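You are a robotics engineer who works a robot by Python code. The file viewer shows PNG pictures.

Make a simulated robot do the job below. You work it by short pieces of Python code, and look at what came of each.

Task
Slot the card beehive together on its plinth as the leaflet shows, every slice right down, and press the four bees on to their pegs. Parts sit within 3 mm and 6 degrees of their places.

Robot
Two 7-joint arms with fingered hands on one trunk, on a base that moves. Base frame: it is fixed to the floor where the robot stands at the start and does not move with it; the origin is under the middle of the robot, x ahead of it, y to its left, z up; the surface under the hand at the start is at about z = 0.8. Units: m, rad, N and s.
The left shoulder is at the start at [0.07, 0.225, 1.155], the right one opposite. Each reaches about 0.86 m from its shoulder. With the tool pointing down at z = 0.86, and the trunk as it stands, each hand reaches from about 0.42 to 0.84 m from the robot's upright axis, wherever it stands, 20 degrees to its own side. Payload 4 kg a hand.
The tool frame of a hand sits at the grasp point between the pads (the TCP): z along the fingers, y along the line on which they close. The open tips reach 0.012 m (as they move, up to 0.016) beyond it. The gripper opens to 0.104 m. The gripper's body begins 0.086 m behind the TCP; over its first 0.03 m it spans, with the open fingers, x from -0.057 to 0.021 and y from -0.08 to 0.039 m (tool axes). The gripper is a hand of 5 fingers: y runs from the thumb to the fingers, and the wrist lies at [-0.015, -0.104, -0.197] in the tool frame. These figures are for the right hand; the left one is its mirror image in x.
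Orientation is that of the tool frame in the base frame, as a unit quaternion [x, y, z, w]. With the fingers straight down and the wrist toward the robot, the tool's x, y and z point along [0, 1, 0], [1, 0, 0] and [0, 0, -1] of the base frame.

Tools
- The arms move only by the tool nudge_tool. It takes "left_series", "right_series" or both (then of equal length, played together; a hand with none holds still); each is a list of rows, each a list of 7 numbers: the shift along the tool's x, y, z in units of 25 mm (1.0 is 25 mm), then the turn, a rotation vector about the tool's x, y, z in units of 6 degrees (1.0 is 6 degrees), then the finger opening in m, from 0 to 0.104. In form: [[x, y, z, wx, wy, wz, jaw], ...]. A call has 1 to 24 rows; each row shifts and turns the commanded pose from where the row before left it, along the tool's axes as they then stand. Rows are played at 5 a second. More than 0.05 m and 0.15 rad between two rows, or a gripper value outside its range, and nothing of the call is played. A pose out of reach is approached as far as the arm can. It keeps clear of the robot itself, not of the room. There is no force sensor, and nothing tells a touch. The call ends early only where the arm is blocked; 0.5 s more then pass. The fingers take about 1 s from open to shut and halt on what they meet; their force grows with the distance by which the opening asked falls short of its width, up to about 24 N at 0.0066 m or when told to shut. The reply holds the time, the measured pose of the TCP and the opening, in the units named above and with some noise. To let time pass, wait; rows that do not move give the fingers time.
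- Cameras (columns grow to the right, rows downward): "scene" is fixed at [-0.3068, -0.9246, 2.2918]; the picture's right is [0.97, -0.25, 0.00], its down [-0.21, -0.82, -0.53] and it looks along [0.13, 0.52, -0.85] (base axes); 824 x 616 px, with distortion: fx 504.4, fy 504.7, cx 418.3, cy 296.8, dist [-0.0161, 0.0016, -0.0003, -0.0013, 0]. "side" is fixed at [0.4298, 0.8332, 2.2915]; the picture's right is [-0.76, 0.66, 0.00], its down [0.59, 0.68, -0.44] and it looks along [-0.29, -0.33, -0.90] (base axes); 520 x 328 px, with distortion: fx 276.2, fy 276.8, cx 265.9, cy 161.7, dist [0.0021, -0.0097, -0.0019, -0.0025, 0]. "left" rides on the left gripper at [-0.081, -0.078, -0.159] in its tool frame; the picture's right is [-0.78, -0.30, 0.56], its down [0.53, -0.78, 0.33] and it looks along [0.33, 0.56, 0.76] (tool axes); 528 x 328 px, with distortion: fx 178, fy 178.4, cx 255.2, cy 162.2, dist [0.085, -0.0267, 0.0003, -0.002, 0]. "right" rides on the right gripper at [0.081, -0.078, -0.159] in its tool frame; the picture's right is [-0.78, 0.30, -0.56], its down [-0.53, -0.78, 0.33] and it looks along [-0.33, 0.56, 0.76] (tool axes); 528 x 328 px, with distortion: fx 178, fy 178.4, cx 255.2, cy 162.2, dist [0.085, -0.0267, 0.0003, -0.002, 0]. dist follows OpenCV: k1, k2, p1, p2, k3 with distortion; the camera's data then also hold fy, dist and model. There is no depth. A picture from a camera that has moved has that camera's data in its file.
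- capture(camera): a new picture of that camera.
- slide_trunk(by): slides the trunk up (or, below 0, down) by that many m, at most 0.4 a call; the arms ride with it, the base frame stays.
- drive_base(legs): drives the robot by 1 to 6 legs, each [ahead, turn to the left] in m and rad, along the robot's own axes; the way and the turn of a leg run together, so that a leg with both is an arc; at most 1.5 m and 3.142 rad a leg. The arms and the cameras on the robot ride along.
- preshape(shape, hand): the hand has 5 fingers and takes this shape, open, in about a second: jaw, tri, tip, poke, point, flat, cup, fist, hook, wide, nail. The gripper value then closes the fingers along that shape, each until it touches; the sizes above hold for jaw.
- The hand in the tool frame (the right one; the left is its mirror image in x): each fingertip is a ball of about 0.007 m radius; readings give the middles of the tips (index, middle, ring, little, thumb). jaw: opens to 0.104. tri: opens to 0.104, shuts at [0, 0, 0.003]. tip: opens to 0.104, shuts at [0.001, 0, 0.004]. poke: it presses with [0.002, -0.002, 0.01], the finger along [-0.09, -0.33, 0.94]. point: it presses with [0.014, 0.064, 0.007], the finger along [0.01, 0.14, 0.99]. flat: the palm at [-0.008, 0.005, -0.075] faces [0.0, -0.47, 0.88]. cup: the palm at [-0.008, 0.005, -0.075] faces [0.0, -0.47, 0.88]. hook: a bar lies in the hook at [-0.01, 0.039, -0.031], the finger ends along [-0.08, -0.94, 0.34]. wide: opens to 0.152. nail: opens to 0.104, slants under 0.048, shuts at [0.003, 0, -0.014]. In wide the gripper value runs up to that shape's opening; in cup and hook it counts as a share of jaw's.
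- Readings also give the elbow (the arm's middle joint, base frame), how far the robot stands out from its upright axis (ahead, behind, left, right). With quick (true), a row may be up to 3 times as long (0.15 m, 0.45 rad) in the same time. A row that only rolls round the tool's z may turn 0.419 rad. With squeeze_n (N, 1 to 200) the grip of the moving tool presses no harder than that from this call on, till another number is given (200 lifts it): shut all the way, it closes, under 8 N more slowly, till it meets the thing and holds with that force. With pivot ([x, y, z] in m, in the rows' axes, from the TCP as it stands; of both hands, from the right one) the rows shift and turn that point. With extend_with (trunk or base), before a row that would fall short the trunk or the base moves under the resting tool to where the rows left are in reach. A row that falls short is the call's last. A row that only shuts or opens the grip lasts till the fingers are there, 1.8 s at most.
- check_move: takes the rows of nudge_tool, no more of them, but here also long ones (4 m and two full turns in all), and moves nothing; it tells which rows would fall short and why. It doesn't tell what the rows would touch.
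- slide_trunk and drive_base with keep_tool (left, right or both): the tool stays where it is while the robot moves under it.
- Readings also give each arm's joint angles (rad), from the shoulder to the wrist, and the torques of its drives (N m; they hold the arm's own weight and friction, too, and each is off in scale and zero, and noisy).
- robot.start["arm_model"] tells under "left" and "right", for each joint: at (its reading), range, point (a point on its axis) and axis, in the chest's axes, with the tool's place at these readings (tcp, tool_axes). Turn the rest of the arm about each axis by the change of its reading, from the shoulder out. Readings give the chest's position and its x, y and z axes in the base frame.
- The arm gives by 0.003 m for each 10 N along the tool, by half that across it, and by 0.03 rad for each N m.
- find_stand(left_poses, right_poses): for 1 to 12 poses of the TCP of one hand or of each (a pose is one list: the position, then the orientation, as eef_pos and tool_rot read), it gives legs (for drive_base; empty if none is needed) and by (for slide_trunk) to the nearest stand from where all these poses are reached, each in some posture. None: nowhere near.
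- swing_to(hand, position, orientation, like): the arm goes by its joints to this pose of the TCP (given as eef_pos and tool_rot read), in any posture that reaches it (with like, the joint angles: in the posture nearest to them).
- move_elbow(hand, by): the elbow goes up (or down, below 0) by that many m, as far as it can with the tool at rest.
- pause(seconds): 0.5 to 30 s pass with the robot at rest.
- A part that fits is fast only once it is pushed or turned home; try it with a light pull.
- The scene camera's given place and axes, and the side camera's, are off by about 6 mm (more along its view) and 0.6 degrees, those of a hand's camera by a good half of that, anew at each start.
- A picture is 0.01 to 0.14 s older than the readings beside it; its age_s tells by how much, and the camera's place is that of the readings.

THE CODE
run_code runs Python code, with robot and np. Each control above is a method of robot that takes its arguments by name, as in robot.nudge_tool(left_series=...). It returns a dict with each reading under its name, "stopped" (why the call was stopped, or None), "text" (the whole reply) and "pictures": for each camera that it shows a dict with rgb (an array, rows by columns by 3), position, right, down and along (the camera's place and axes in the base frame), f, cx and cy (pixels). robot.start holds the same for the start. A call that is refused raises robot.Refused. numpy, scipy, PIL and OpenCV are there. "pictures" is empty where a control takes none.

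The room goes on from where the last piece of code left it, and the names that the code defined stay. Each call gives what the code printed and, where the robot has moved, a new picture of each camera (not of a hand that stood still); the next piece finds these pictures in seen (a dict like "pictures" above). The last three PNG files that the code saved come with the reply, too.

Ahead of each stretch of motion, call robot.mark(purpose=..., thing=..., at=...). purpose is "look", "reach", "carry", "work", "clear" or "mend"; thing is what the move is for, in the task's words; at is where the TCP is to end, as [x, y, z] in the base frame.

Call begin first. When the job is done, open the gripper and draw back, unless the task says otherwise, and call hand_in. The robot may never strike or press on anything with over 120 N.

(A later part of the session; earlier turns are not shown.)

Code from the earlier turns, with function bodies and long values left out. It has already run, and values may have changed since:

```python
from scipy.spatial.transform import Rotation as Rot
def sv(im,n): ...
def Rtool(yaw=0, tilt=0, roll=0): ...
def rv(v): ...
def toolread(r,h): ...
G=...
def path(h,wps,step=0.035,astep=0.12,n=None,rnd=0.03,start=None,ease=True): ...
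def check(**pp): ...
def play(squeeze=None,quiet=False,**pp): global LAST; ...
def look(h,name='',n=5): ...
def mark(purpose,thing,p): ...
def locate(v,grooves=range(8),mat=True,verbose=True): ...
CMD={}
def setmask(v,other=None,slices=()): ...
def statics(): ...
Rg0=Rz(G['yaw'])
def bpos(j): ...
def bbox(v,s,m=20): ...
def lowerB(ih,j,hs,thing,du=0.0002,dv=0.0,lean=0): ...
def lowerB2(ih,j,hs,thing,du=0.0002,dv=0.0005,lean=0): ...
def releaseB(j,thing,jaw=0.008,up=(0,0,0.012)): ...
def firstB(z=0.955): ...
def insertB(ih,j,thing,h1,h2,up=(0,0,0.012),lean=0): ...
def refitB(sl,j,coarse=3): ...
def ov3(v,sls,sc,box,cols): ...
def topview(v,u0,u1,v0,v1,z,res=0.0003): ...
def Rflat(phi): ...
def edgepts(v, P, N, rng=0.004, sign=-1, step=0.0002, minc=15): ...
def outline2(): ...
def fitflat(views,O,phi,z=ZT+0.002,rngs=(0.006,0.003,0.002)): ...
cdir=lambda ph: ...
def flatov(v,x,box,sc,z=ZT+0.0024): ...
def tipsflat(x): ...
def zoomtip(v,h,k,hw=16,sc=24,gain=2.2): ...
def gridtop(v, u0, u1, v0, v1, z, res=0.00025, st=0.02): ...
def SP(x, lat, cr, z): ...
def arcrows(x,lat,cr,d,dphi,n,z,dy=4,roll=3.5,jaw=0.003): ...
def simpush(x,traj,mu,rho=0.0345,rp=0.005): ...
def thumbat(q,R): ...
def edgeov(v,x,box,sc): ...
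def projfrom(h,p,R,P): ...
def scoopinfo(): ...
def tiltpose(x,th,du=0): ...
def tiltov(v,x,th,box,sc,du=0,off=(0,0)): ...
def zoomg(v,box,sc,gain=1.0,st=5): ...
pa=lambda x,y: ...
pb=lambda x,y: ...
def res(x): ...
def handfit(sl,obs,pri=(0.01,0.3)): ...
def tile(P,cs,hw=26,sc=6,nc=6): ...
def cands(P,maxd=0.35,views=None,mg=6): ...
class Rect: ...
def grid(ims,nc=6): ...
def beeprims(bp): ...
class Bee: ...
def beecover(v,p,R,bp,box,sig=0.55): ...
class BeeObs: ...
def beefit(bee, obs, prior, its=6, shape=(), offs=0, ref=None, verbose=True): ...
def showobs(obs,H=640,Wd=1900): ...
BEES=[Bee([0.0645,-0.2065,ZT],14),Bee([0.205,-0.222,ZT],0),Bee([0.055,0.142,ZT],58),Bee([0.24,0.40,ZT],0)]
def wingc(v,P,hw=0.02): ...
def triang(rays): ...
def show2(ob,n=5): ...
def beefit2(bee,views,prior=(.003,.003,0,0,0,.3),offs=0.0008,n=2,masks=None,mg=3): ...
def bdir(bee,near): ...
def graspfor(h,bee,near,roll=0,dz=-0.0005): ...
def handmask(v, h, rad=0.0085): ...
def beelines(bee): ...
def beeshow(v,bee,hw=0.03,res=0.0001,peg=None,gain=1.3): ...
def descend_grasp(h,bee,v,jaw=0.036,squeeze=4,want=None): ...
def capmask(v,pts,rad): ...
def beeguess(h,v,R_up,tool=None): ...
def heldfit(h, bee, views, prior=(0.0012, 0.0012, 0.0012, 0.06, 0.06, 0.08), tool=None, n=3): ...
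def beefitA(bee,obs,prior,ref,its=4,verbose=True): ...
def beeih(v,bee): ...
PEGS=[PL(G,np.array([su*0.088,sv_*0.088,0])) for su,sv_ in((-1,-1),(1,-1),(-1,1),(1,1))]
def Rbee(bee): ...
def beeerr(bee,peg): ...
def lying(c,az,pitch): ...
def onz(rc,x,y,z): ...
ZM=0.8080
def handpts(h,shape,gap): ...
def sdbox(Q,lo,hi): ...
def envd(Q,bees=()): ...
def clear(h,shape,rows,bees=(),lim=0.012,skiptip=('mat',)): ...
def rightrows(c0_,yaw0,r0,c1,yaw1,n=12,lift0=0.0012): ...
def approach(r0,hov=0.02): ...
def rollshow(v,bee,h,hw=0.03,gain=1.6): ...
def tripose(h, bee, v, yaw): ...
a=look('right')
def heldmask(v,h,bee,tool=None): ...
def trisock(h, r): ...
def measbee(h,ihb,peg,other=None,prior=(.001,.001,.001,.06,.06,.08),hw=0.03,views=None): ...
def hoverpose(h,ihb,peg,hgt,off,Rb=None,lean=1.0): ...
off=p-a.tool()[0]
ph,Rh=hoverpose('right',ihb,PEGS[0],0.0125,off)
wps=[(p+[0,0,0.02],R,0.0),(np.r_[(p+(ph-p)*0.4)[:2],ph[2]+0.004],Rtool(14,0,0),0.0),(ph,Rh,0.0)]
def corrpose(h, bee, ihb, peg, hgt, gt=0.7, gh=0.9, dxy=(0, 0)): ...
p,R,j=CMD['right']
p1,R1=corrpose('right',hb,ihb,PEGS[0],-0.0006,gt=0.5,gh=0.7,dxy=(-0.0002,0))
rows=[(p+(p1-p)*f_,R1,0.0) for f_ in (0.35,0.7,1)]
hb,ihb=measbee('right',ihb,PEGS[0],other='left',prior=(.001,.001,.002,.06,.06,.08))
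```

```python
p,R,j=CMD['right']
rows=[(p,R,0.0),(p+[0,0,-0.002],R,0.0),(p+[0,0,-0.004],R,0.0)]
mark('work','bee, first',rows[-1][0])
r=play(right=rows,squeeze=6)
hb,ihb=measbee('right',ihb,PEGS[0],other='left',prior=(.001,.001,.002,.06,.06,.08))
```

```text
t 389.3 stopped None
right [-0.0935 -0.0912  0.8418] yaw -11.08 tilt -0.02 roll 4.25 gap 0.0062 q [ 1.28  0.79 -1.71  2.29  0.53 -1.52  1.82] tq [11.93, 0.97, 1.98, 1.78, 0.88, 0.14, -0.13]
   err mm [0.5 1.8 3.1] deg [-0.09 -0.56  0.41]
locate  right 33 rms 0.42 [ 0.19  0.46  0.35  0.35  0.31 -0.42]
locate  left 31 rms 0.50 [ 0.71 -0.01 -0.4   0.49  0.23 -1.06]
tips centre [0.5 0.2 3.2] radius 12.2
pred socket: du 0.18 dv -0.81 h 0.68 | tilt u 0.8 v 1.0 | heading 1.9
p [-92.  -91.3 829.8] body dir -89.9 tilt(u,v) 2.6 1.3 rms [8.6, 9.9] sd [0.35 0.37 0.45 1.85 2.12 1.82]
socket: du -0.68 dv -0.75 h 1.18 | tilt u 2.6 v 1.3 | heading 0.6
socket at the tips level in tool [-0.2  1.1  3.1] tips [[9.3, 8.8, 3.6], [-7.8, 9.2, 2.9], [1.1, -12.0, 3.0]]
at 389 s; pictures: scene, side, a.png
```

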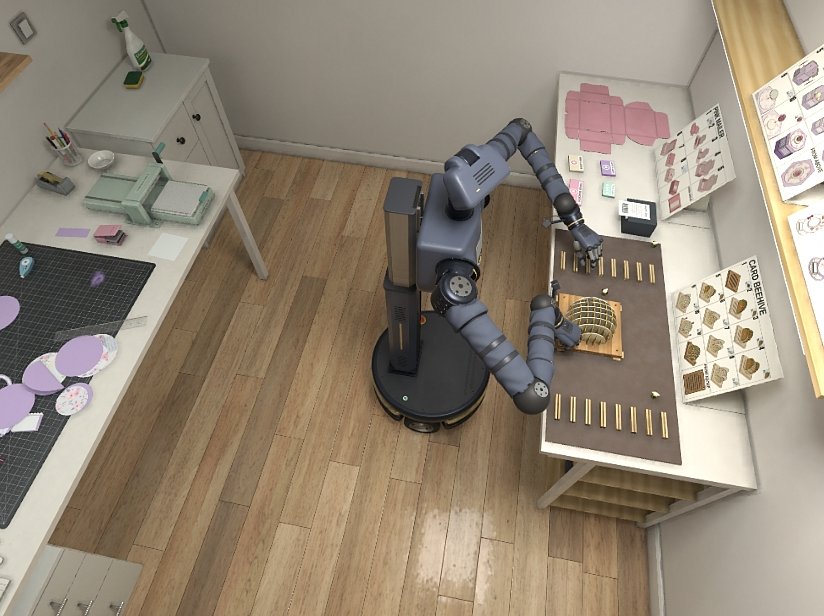

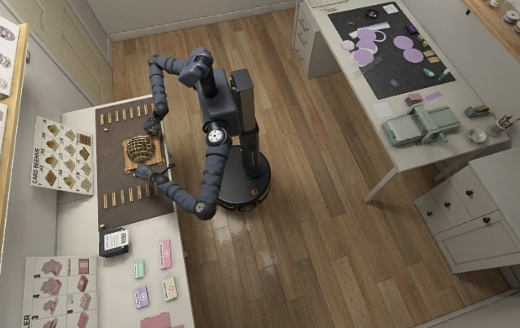

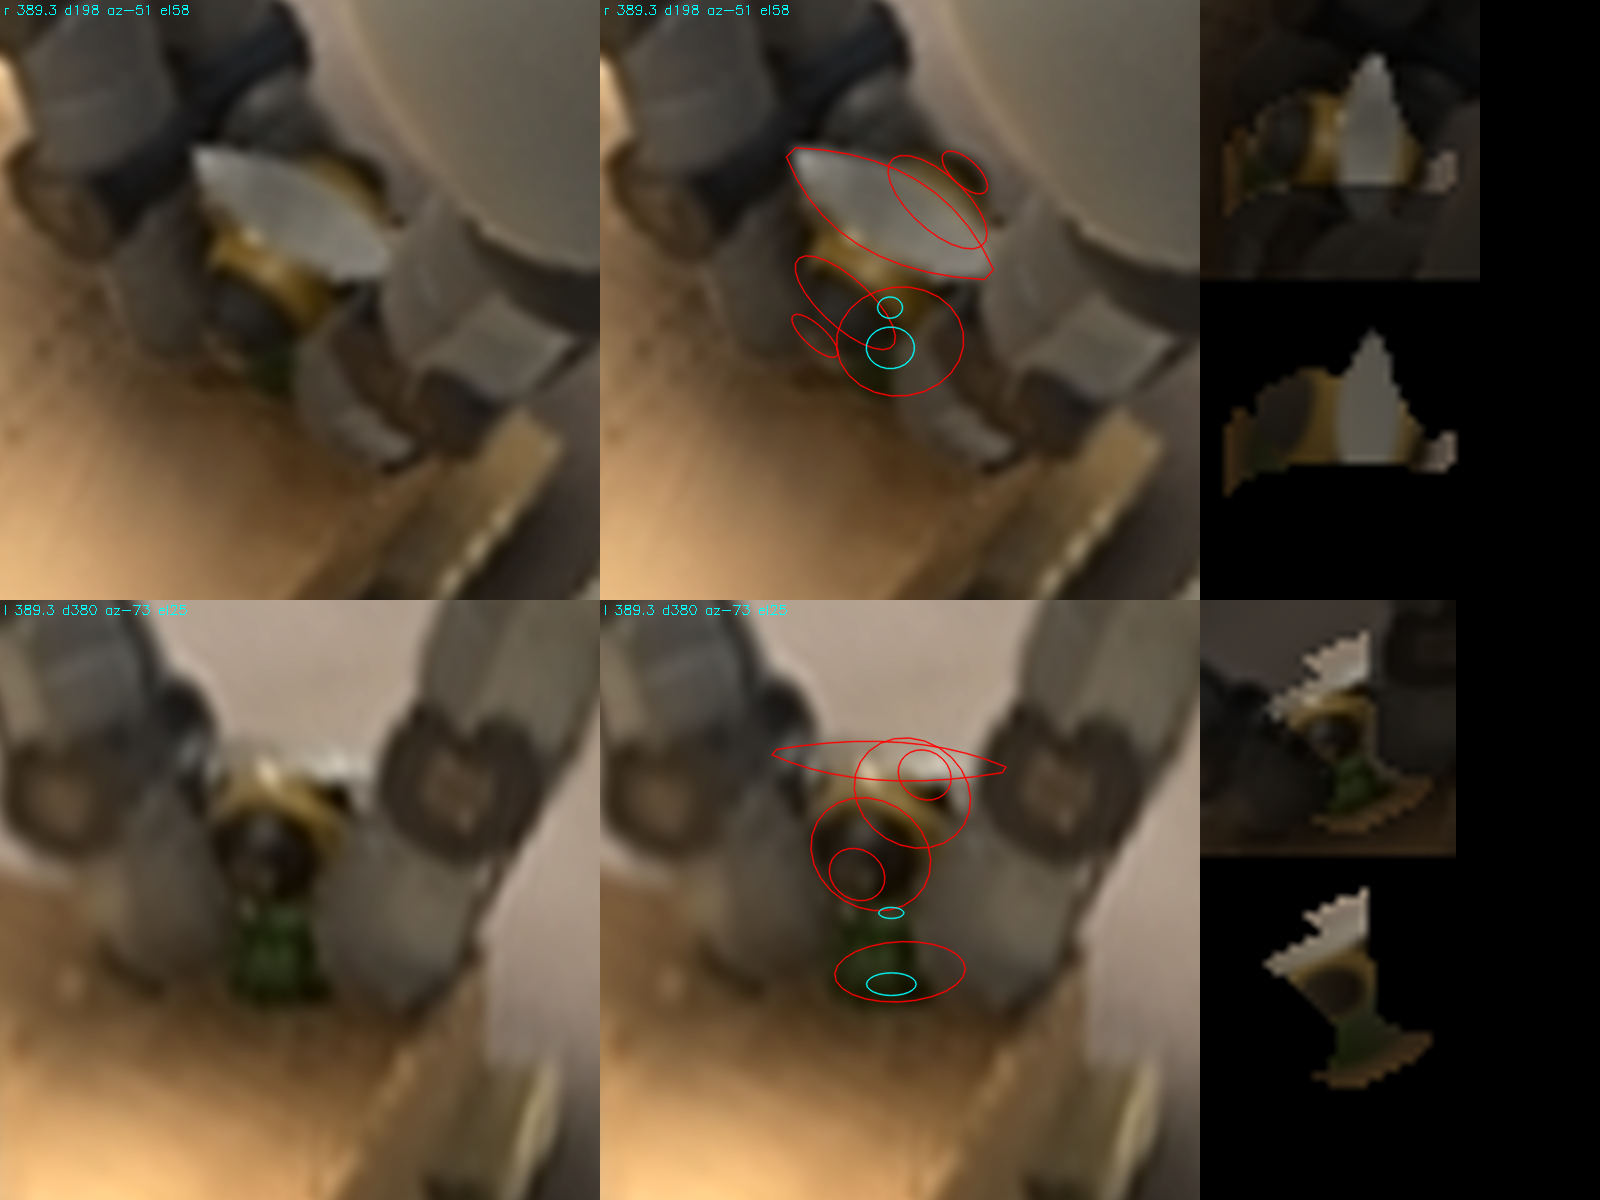

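```python
p,R,j=CMD['right']; hb0=hb
rows=[(p+[0,0,0.003],R,0.0),(p+[0,0,0.0055],R,0.0),(p+[0,0,0.008],R,0.0)]
mark('work','bee, first',rows[-1][0])
r=play(right=rows,squeeze=1)
hb,ihb=measbee('right',ihb,PEGS[0],other='left',prior=(.001,.001,.003,.06,.06,.08))
```

```text
t 390.4 stopped None
right [-0.094  -0.0903  0.8435] yaw -11.06 tilt 0.35 roll 4.05 gap 0.005 q [ 1.28  0.79 -1.7   2.3   0.55 -1.53  1.81] tq [19.3, 1.45, 4.44, 2.56, -1.08, -0.04, 0.02]
   err mm [ 0.   2.7 -3.2] deg [-0.21 -0.16  0.42]
locate  right 34 rms 0.38 [ 0.52 -0.09  0.1   0.22  0.65 -0.64]
locate  left 31 rms 0.52 [ 0.66 -0.01 -0.59  0.64  0.43 -0.77]
tips centre [0.7 0.8 4.2] radius 12.9
pred socket: du -1.52 dv -0.48 h 3.06 | tilt u 3.1 v 1.4 | heading 0.5
p [-92.7 -90.4 830.3] body dir 89.8 tilt(u,v) 3.0 0.3 rms [7.1, 8.7] sd [0.32 0.36 0.45 1.8  1.98 1.8 ]
socket: du -1.39 dv 0.18 h 1.67 | tilt u 3.0 v 0.4 | heading 0.2
socket at the tips level in tool [0.2 1.1 4.5] tips [[9.1, 10.6, 4.8], [-8.3, 10.0, 4.7], [1.1, -12.0, 3.0]]
at 390 s; pictures: scene, side, a.png
```

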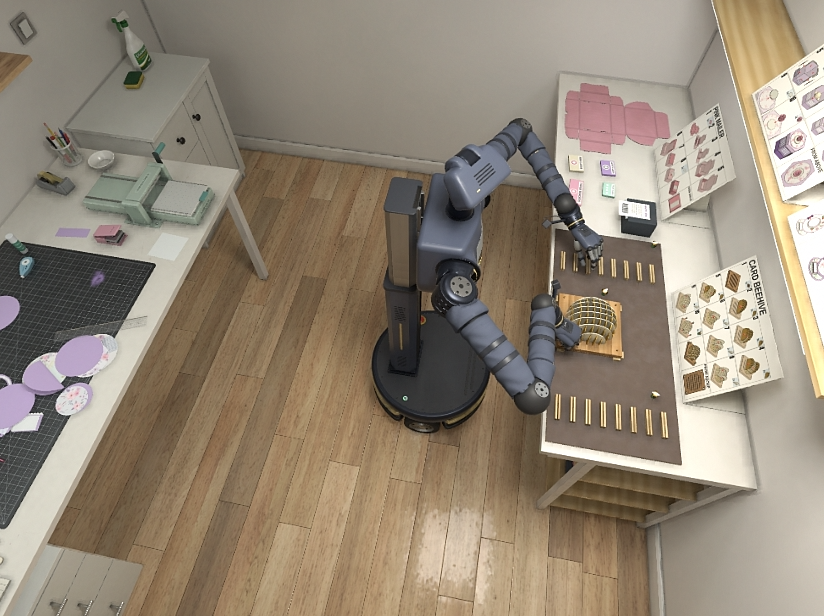

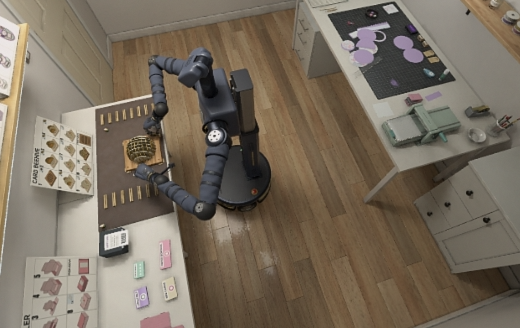

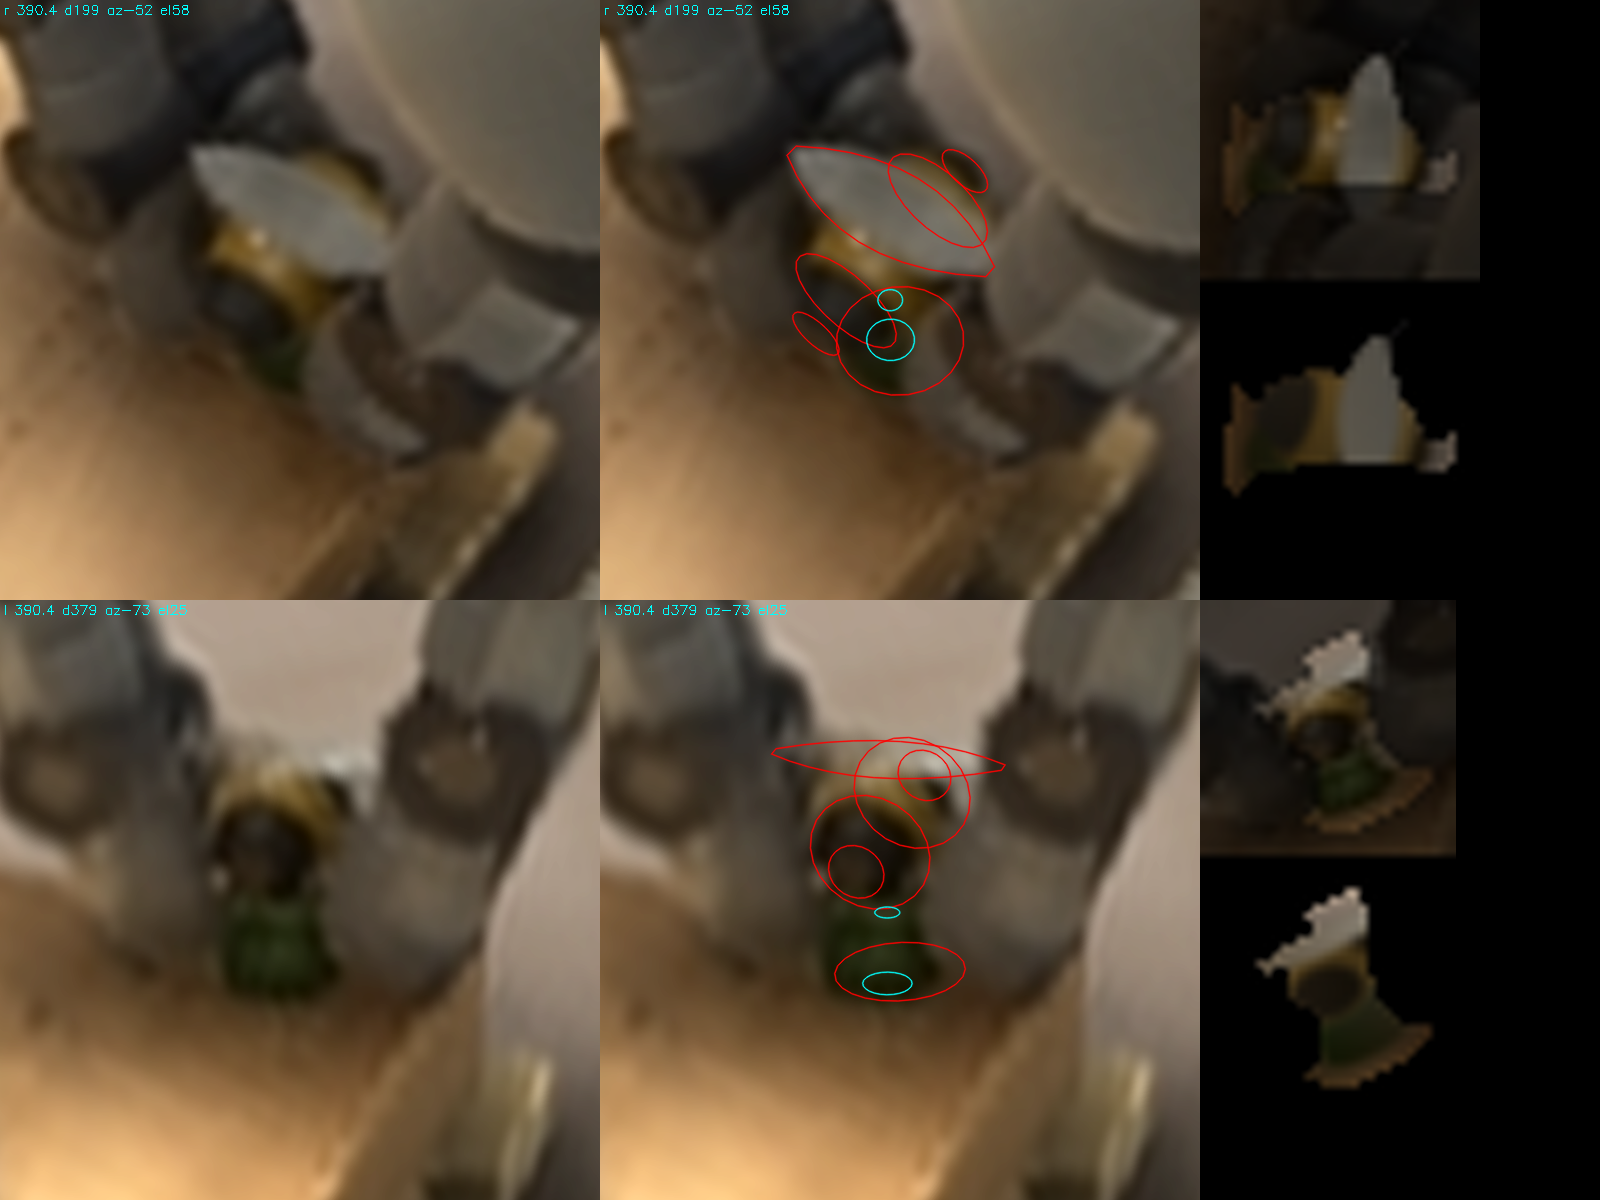

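```python
p,R,j=CMD['right']
pu=p+[0,0,0.028]; Ru=Rtool(-8,0,2)
rows=[(p,R,0.02),(p+[0,0,0.004],R,0.026),(p+[0,0,0.015],R,0.026),(pu,Ru,0.026)]
clear('right','tri',rows)
mark('clear','bee, first',pu)
r=play(right=rows,squeeze=20)
a=look('right'); setmask(a,slices=statics()); locate(a)
b=look('left'); setmask(b,slices=statics()); locate(b)
def handmask(v,h,rad=0.0085):
    p,R=v.tool() if v.h==h else toolread(v.r,h); T=np.array(v.r[h+'_fingertips'])
    ch=[[T[i],T[i]+[0,0.008,-0.017],T[i]+[0,0.02,-0.038]] for i in ((0,1) if v.r[h+'_shape']=='tri' else (0,))]+[[T[4],T[4]+[0,-0.003,-0.02],T[4]+[0,-0.012,-0.05]]]
    m=np.zeros((328,528),bool)
    for cs in ch: m|=capmask(v,[p+R@q for q in cs],rad)
    return m
s0=Bee(PEGS[0].copy(),0,Rg0.copy())
sv(np.vstack([beeshow(v,s0,hw=0.025,res=0.0000625,peg=PEGS[0],gain=1.6) for v in (a,b)]),'b.png')
ob=beefit2(s0,[a,b],prior=(.001,.001,.002,.04,.04,.1),offs=0.0003,masks=[handmask(v,'right') for v in (a,b)]); beeerr(s0,PEGS[0])
```

```text
clearance mm: {('plinth', 'tip'): (6.4, 0)}
t 392.5 stopped None
right [-0.0925 -0.0917  0.8736] yaw -7.69 tilt 0.02 roll 1.85 gap 0.0222 q [ 1.36  0.79 -1.68  2.33  0.64 -1.55  1.74] tq [17.76, 0.68, 4.29, 1.43, -0.98, 0.05, 0.01]
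   err mm [ 1.5  1.4 -1.1] deg [-0.15  0.04  0.31]
locate  right 49 rms 0.33 [-0.4   0.61  0.07  0.64  1.07 -0.48]
locate  left 34 rms 0.50 [ 0.72 -0.02 -0.62  0.42  0.51 -0.15]
p [-91.1 -90.5 830. ] body dir -87.2 tilt(u,v) -0.9 -1.0 | its 5 rms [6.0, 10.6] sd [ 0.31  0.4   0.4  16.27 12.8  12.99]
socket: du 0.29 dv 0.06 h 1.42 | tilt u -0.9 v -1.0 | heading 3.3
at 392 s; pictures: scene, right, side, b.png
```

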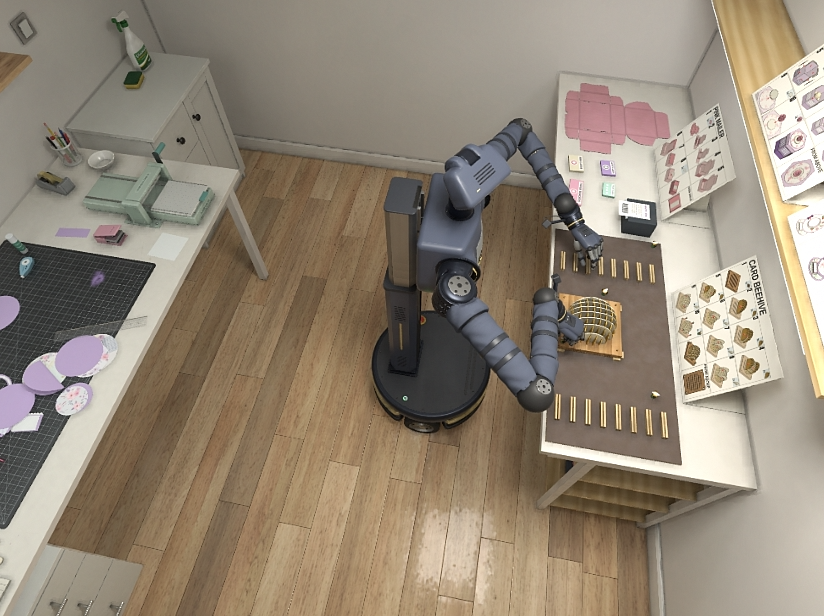

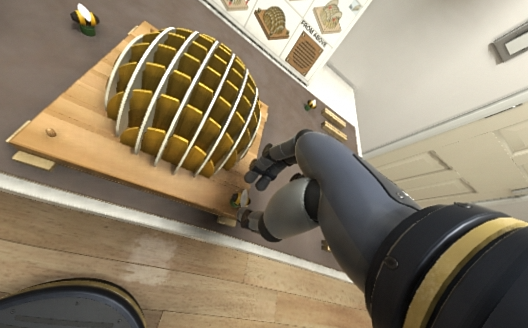

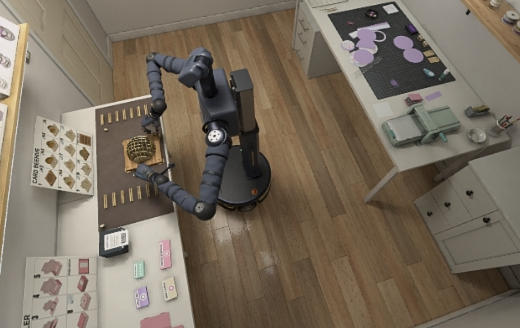

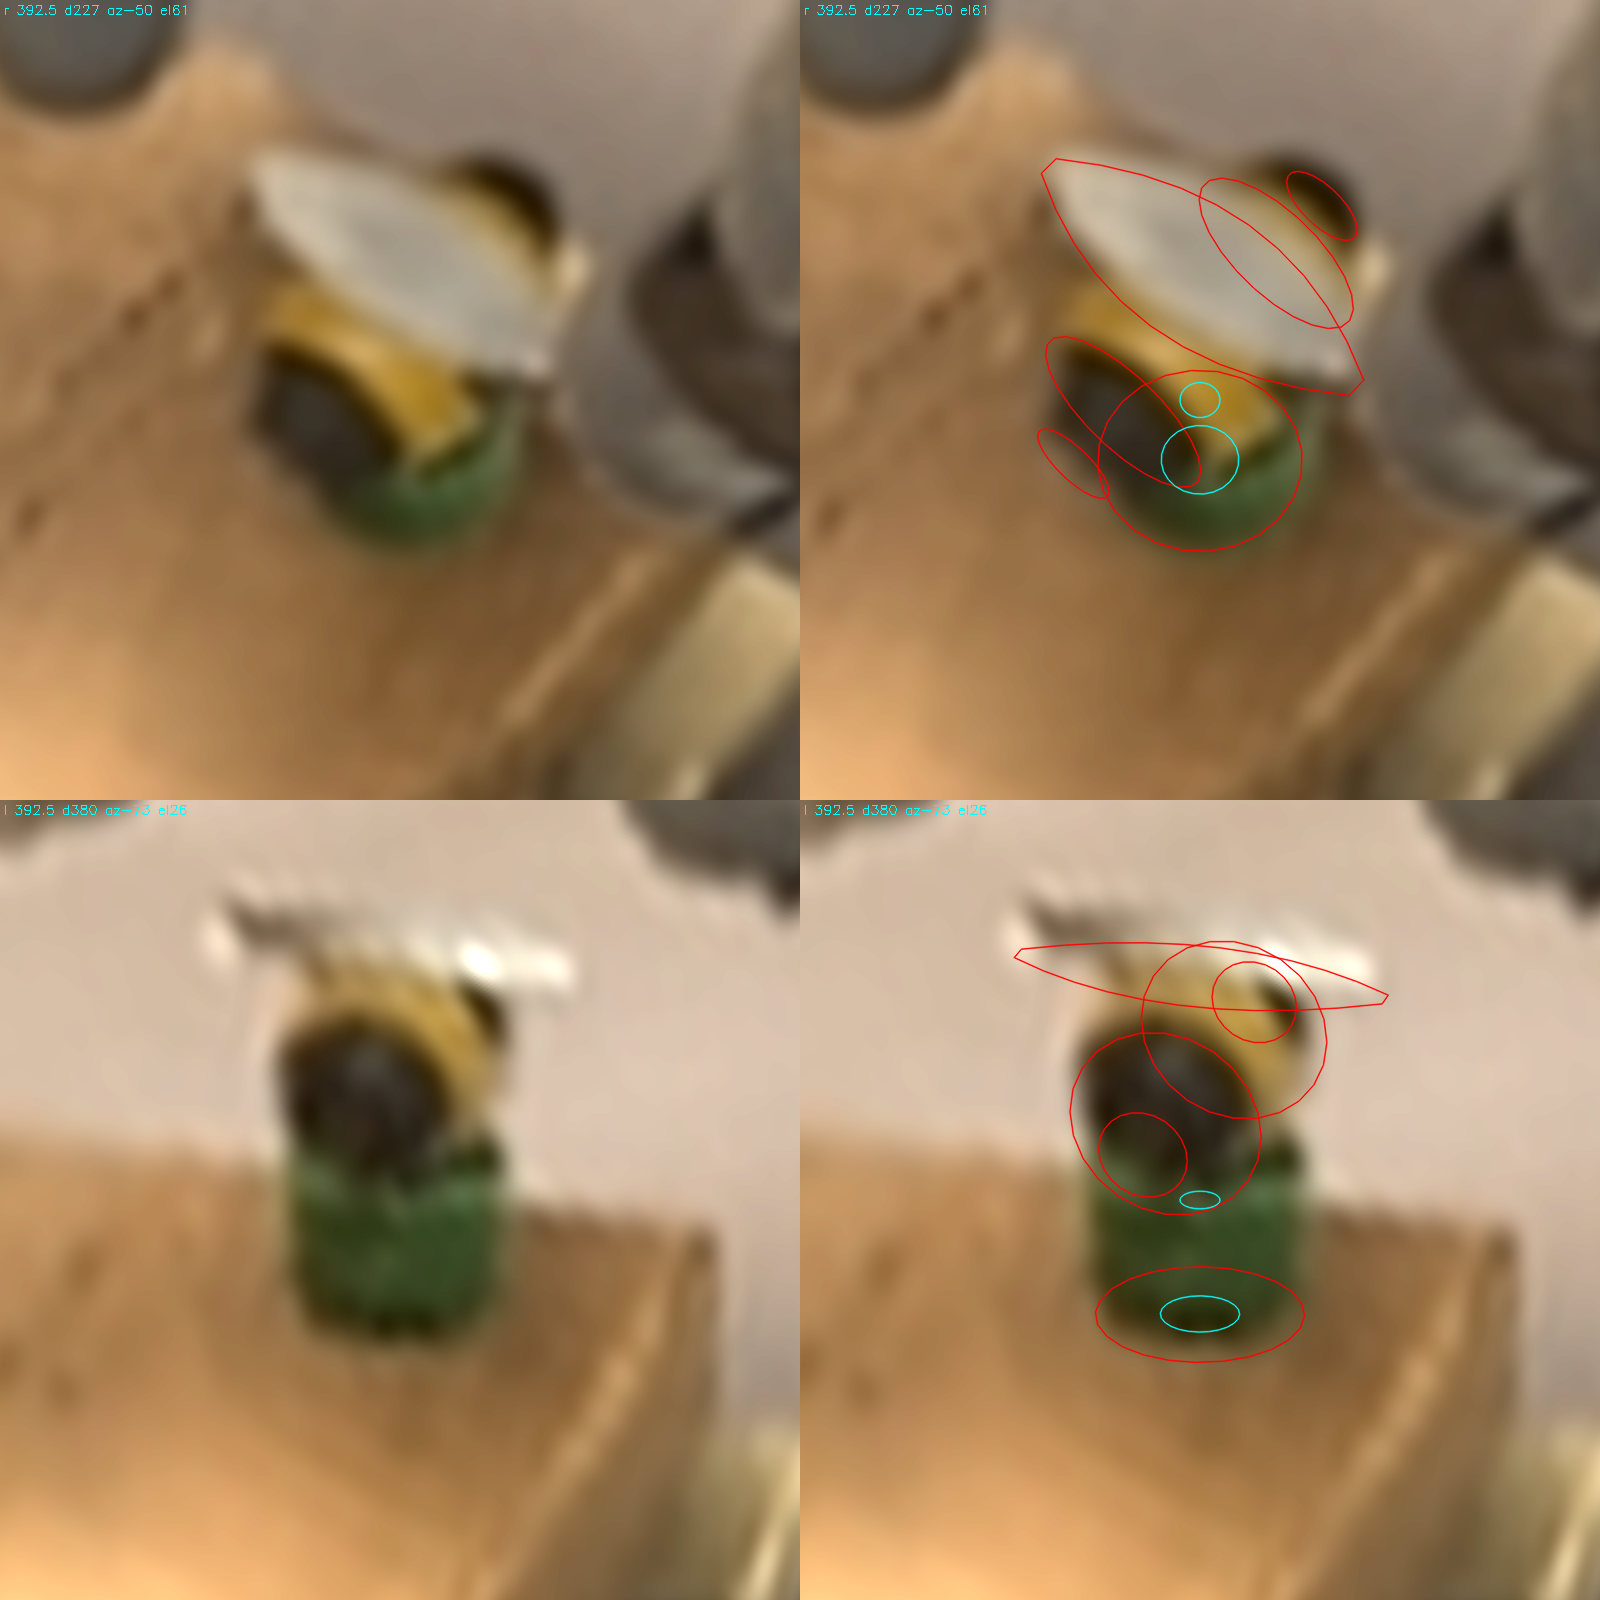

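```python
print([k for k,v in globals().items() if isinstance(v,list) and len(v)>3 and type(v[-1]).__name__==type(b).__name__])
print(G)
def plinthlines(z=0.8286,hs=0.1047):
    c=np.array([G['cu'],G['cv'],0]); return [c+np.array([[-hs,-hs,z],[hs,-hs,z],[hs,hs,z],[-hs,hs,z]])@Rg0.T]
bs=[look('left') for k in range(6)]
import copy
bm=copy.copy(b); bm.rgb=np.mean([v.rgb for v in bs],0).round().astype(np.uint8)
r0=Rect(bm,PEGS[0]+[0,0,0.005],0.025,0.0000625,1.6); r1=Rect(bm,PEGS[0]+[0,0,0.005],0.025,0.0000625,1.6)
q=plinthlines()[0]
for i in range(4): r1.line(q[i]+np.linspace(0,1,60)[:,None]*(q[(i+1)%4]-q[i]),(0,255,255))
for qq in beelines(Bee(PEGS[0].copy(),3)): r1.line(qq,closed=True)
sv(np.hstack([r0.im,r1.im]),'a.png')
```

```text
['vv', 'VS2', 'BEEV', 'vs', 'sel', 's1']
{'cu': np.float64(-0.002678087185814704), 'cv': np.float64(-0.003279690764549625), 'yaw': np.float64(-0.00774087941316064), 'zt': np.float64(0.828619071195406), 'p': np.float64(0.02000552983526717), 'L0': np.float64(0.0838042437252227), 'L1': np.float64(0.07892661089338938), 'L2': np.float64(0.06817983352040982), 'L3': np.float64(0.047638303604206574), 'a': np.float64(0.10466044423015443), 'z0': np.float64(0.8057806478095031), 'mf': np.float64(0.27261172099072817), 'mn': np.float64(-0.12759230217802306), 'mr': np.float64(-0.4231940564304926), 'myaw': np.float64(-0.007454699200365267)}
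at 392 s; pictures: a.png
```

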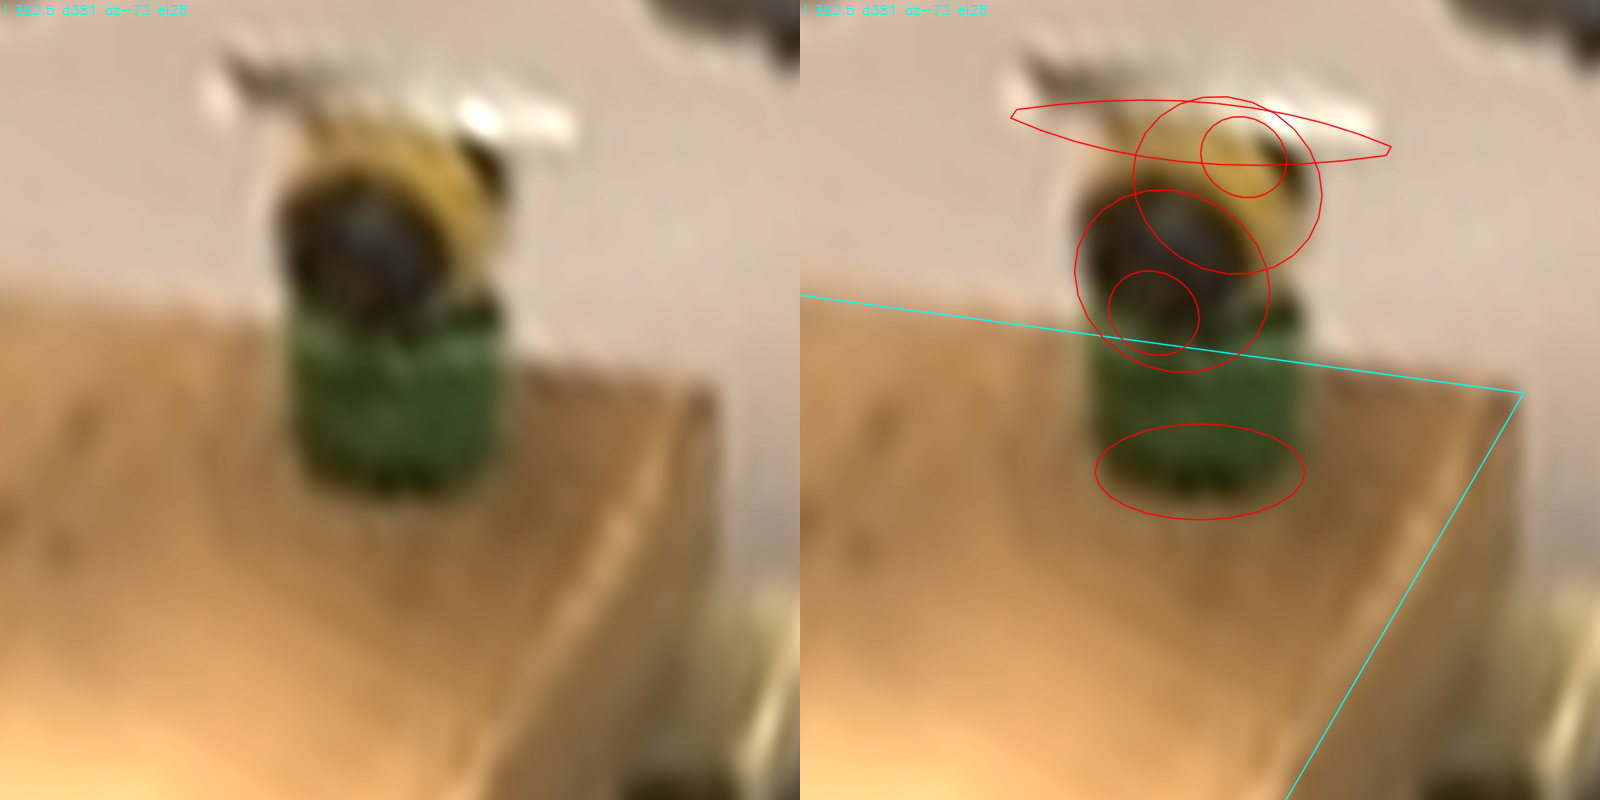

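```python
ZP=0.8299
PEGS=[np.r_[q[:2],ZP] for q in PEGS]
s0.p[2]=ZP
p,R,j=CMD['right']
pg,Rg=tripose('right',s0,a,-2.0); pg=pg+[0,0,0.0008]; print(pg)
rows=[(p+(pg-p)*f_,Rg,j_) for f_,j_ in ((0.3,0.026),(0.65,0.024),(0.9,0.022),(1,0.018))]+[(pg,Rg,0.0)]
mark('work','bee, first',pg)
r=play(right=rows,squeeze=1.5)
a1=look('right'); setmask(a1,slices=statics()); locate(a1); b1=look('left'); setmask(b1,slices=statics()); locate(b1)
print(np.array(a1.r['right_fingertips'])[[0,1,4]]*1e3, a1.tool()[0])
rows=[(pg+[0,0,0.002],Rg,0.0),(pg+[0,0,0.004],Rg,0.0)]
mark('work','bee, first',rows[-1][0])
r=play(right=rows,squeeze=1.5)
a2=look('right'); setmask(a2,slices=statics()); locate(a2); b2=look('left'); setmask(b2,slices=statics()); locate(b2)
print(np.array(a2.r['right_fingertips'])[[0,1,4]]*1e3, a2.tool()[0])
def strip(vs,P,hw=0.022,px=530,gain=1.6,bee=None):
    o=[]
    for v in vs:
        r1=Rect(v,P,hw,2*hw/px,gain)
        if bee is not None:
            for qq in beelines(bee): r1.line(qq,closed=True)
        o.append(r1.im[:px,:px])
    return np.hstack(o)
sv(np.vstack([strip([b,b1,b2],s0.p+[0,0,0.01],bee=s0),strip([a,a1,a2],s0.p+[0,0,0.01],bee=s0)]),'a.png')
```

```text
[-0.0923 -0.0925  0.8441]
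t 394.7 stopped None
right [-0.0934 -0.0909  0.8427] yaw -1.83 tilt -0.17 roll -0.38 gap 0.0024 q [ 1.31  0.79 -1.74  2.29  0.55 -1.47  1.65] tq [16.62, 0.71, 4.0, 1.89, -0.86, -0.05, 0.08]
   err mm [-1.2  1.6 -1.4] deg [-0.38 -0.16  0.17]
locate  right 33 rms 0.56 [ 0.62  0.43 -0.    0.41  0.42 -0.8 ]
locate  left 30 rms 0.51 [ 0.68  0.01 -0.59  0.68  0.41 -0.29]
[[  8.7   9.5   4.4]
 [ -7.8  10.8   4.8]
 [ -0.2 -12.2   5.3]] [-0.0926 -0.09    0.8429]
t 395.6 stopped None
right [-0.0926 -0.0904  0.8457] yaw -1.83 tilt -0.17 roll -0.38 gap 0.0026 q [ 1.32  0.79 -1.73  2.29  0.56 -1.48  1.65] tq [20.33, 1.58, 5.21, 2.45, -1.32, -0.1, 0.03]
   err mm [-0.3  2.1 -2.4] deg [-0.38 -0.16  0.17]
locate  right 36 rms 0.43 [ 0.18  0.64 -0.72  0.29  1.45 -0.48]
locate  left 30 rms 0.51 [ 0.65  0.01 -0.65  0.69  0.52 -0.21]
[[  9.    9.5   3.6]
 [ -7.8  10.8   4.8]
 [ -0.2 -12.2   5.3]] [-0.0923 -0.09    0.8461]
at 396 s; pictures: scene, right, side, a.png
```

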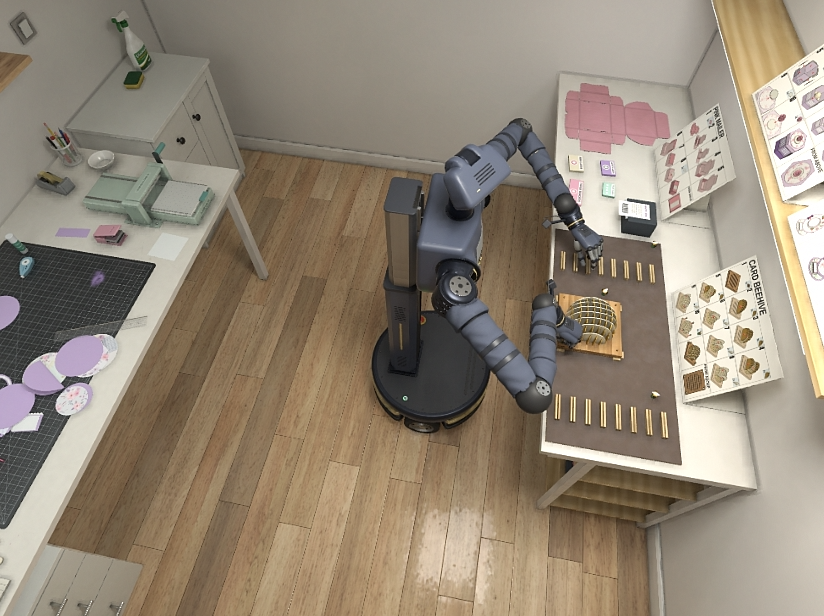

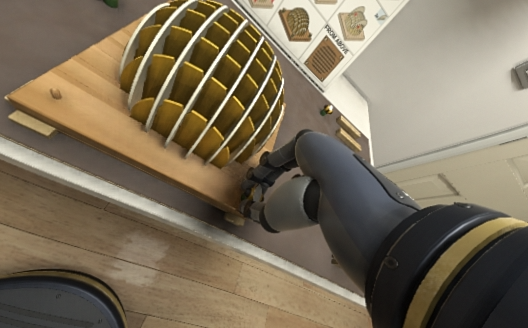

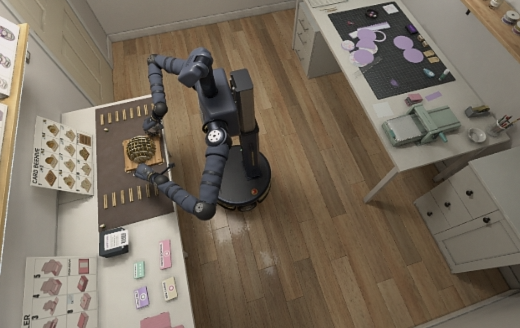

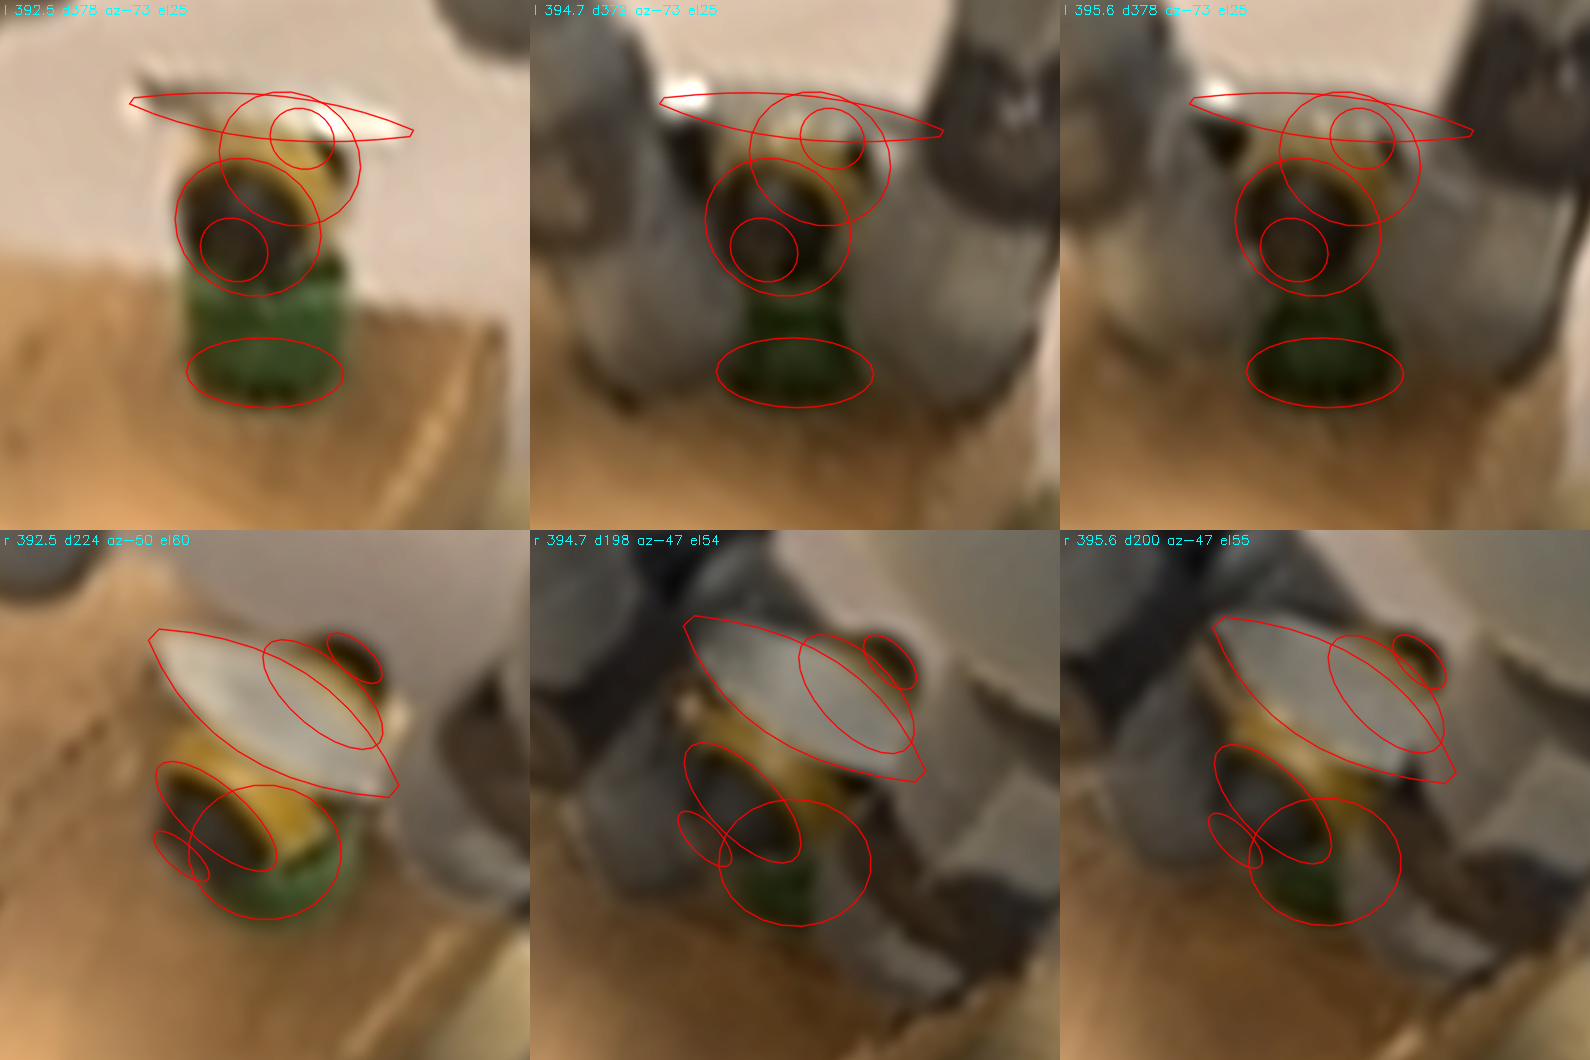

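```python
p,R,j=CMD['right']; B1=BEES[1]; B1.p[2]=ZM; print(B1.info())
ph=np.r_[B1.p[:2],0.858]; Rh=Rtool(-16,0,0)
rows1=[(p,R,0.022),(p+[0,0,0.008],R,0.026)]
wps=[(p+[0,-0.002,0.036],R,0.028),(np.array([-0.02,-0.165,0.885]),Rtool(-6,0,0),0.03),(ph+[-0.02,0.004,0.02],Rh,0.03),(ph,Rh,0.03)]
rows2=path('right',wps,start=rows1[-1],rnd=0.02)
rows=rows1+rows2
print(len(rows),check(right=rows)['text'][:30]); clear('right','tri',rows[3:],bees=[s0.p,B1.p]); print([np.round(q[0],3).tolist() for q in rows[:7]])
```

```text
p [ 199.3 -223.6  808. ] body dir 74.2 tilt(u,v) 0.0 0.0
every row is in reach
right fingertips at the last pose, as now bent (base frame): [[0.577, -0.534, 0.853], [0.567, -0.548, 0.852], [0.543, -0.549, 0.915], [0.535, -0.557, 0.92], [0.555, -0.527, 0.853]]
16 every row is in reach
right fi
clearance mm: all > 12
[[-0.092, -0.092, 0.848], [-0.092, -0.092, 0.856], [-0.092, -0.094, 0.872], [-0.08, -0.107, 0.884], [-0.059, -0.127, 0.884], [-0.039, -0.147, 0.885], [-0.016, -0.164, 0.885]]
at 396 s; pictures: scene, side
```

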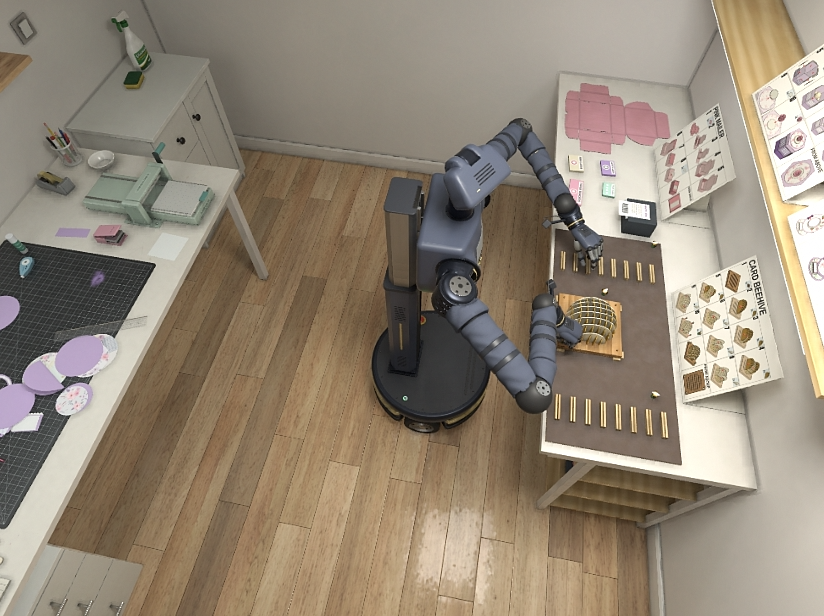

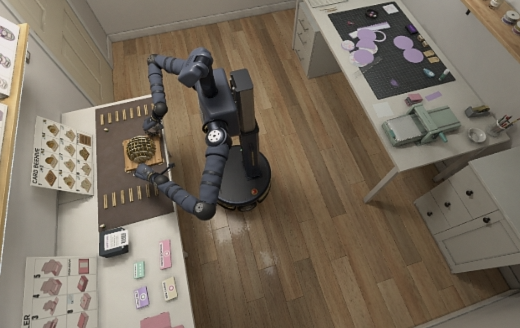

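```python
mark('clear','bee, first',rows[3][0])
r=play(right=rows[:4],quiet=True)
a=look('right'); setmask(a,slices=statics()); locate(a); b=look('left'); setmask(b,slices=statics()); locate(b)
mark('reach','bee, second',ph)
r=play(right=rows[4:],squeeze=20)
s0b=Bee(PEGS[0].copy(),3)
ob=beefit2(s0b,[a,b],prior=(.001,.001,.002,.04,.04,.1),offs=0.0003,masks=[handmask(v,'right') for v in (a,b)]); beeerr(s0b,PEGS[0])
a=look('right'); setmask(a,slices=statics()); locate(a)
sv(beeshow(a,B1),'b.png')
ob=beefit2(B1,[a],masks=[handmask(a,'right')],offs=0)
sv(beeshow(a,B1),'a.png')
```

```text
locate  right 52 rms 0.31 [0.82 0.44 0.67 0.62 0.05 0.57]
locate  left 34 rms 0.51 [ 0.66 -0.03 -0.66  0.38  0.58 -0.22]
t 400.6 stopped None
right [ 0.1999 -0.2209  0.858 ] yaw -15.59 tilt -0.05 roll -0.15 gap 0.0292 q [ 1.42  0.57 -1.62  1.1   0.97 -0.99  1.02] tq [27.23, 1.24, 4.42, 0.23, -0.68, 0.29, 0.03]
   err mm [0.6 2.7 0. ] deg [-0.16 -0.01  0.41]
p [-91.3 -90.2 830.3] body dir -87.1 tilt(u,v) -0.4 -1.0 | its 5 rms [8.0, 11.9] sd [ 0.3   0.36  0.36 14.32 12.09 10.48]
socket: du 0.09 dv 0.43 h 0.38 | tilt u -0.4 v -1.0 | heading 3.3
locate  right 11 rms 0.29 [-0.31  0.18 -0.44  0.21  0.    0.12]
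p [ 198.7 -223.4  808. ] body dir 73.3 tilt(u,v) 0.0 0.0 | its 1 rms [5.6] sd [ 0.15  0.11 12.38]
at 401 s; pictures: scene, right, side, b.png, a.png
```

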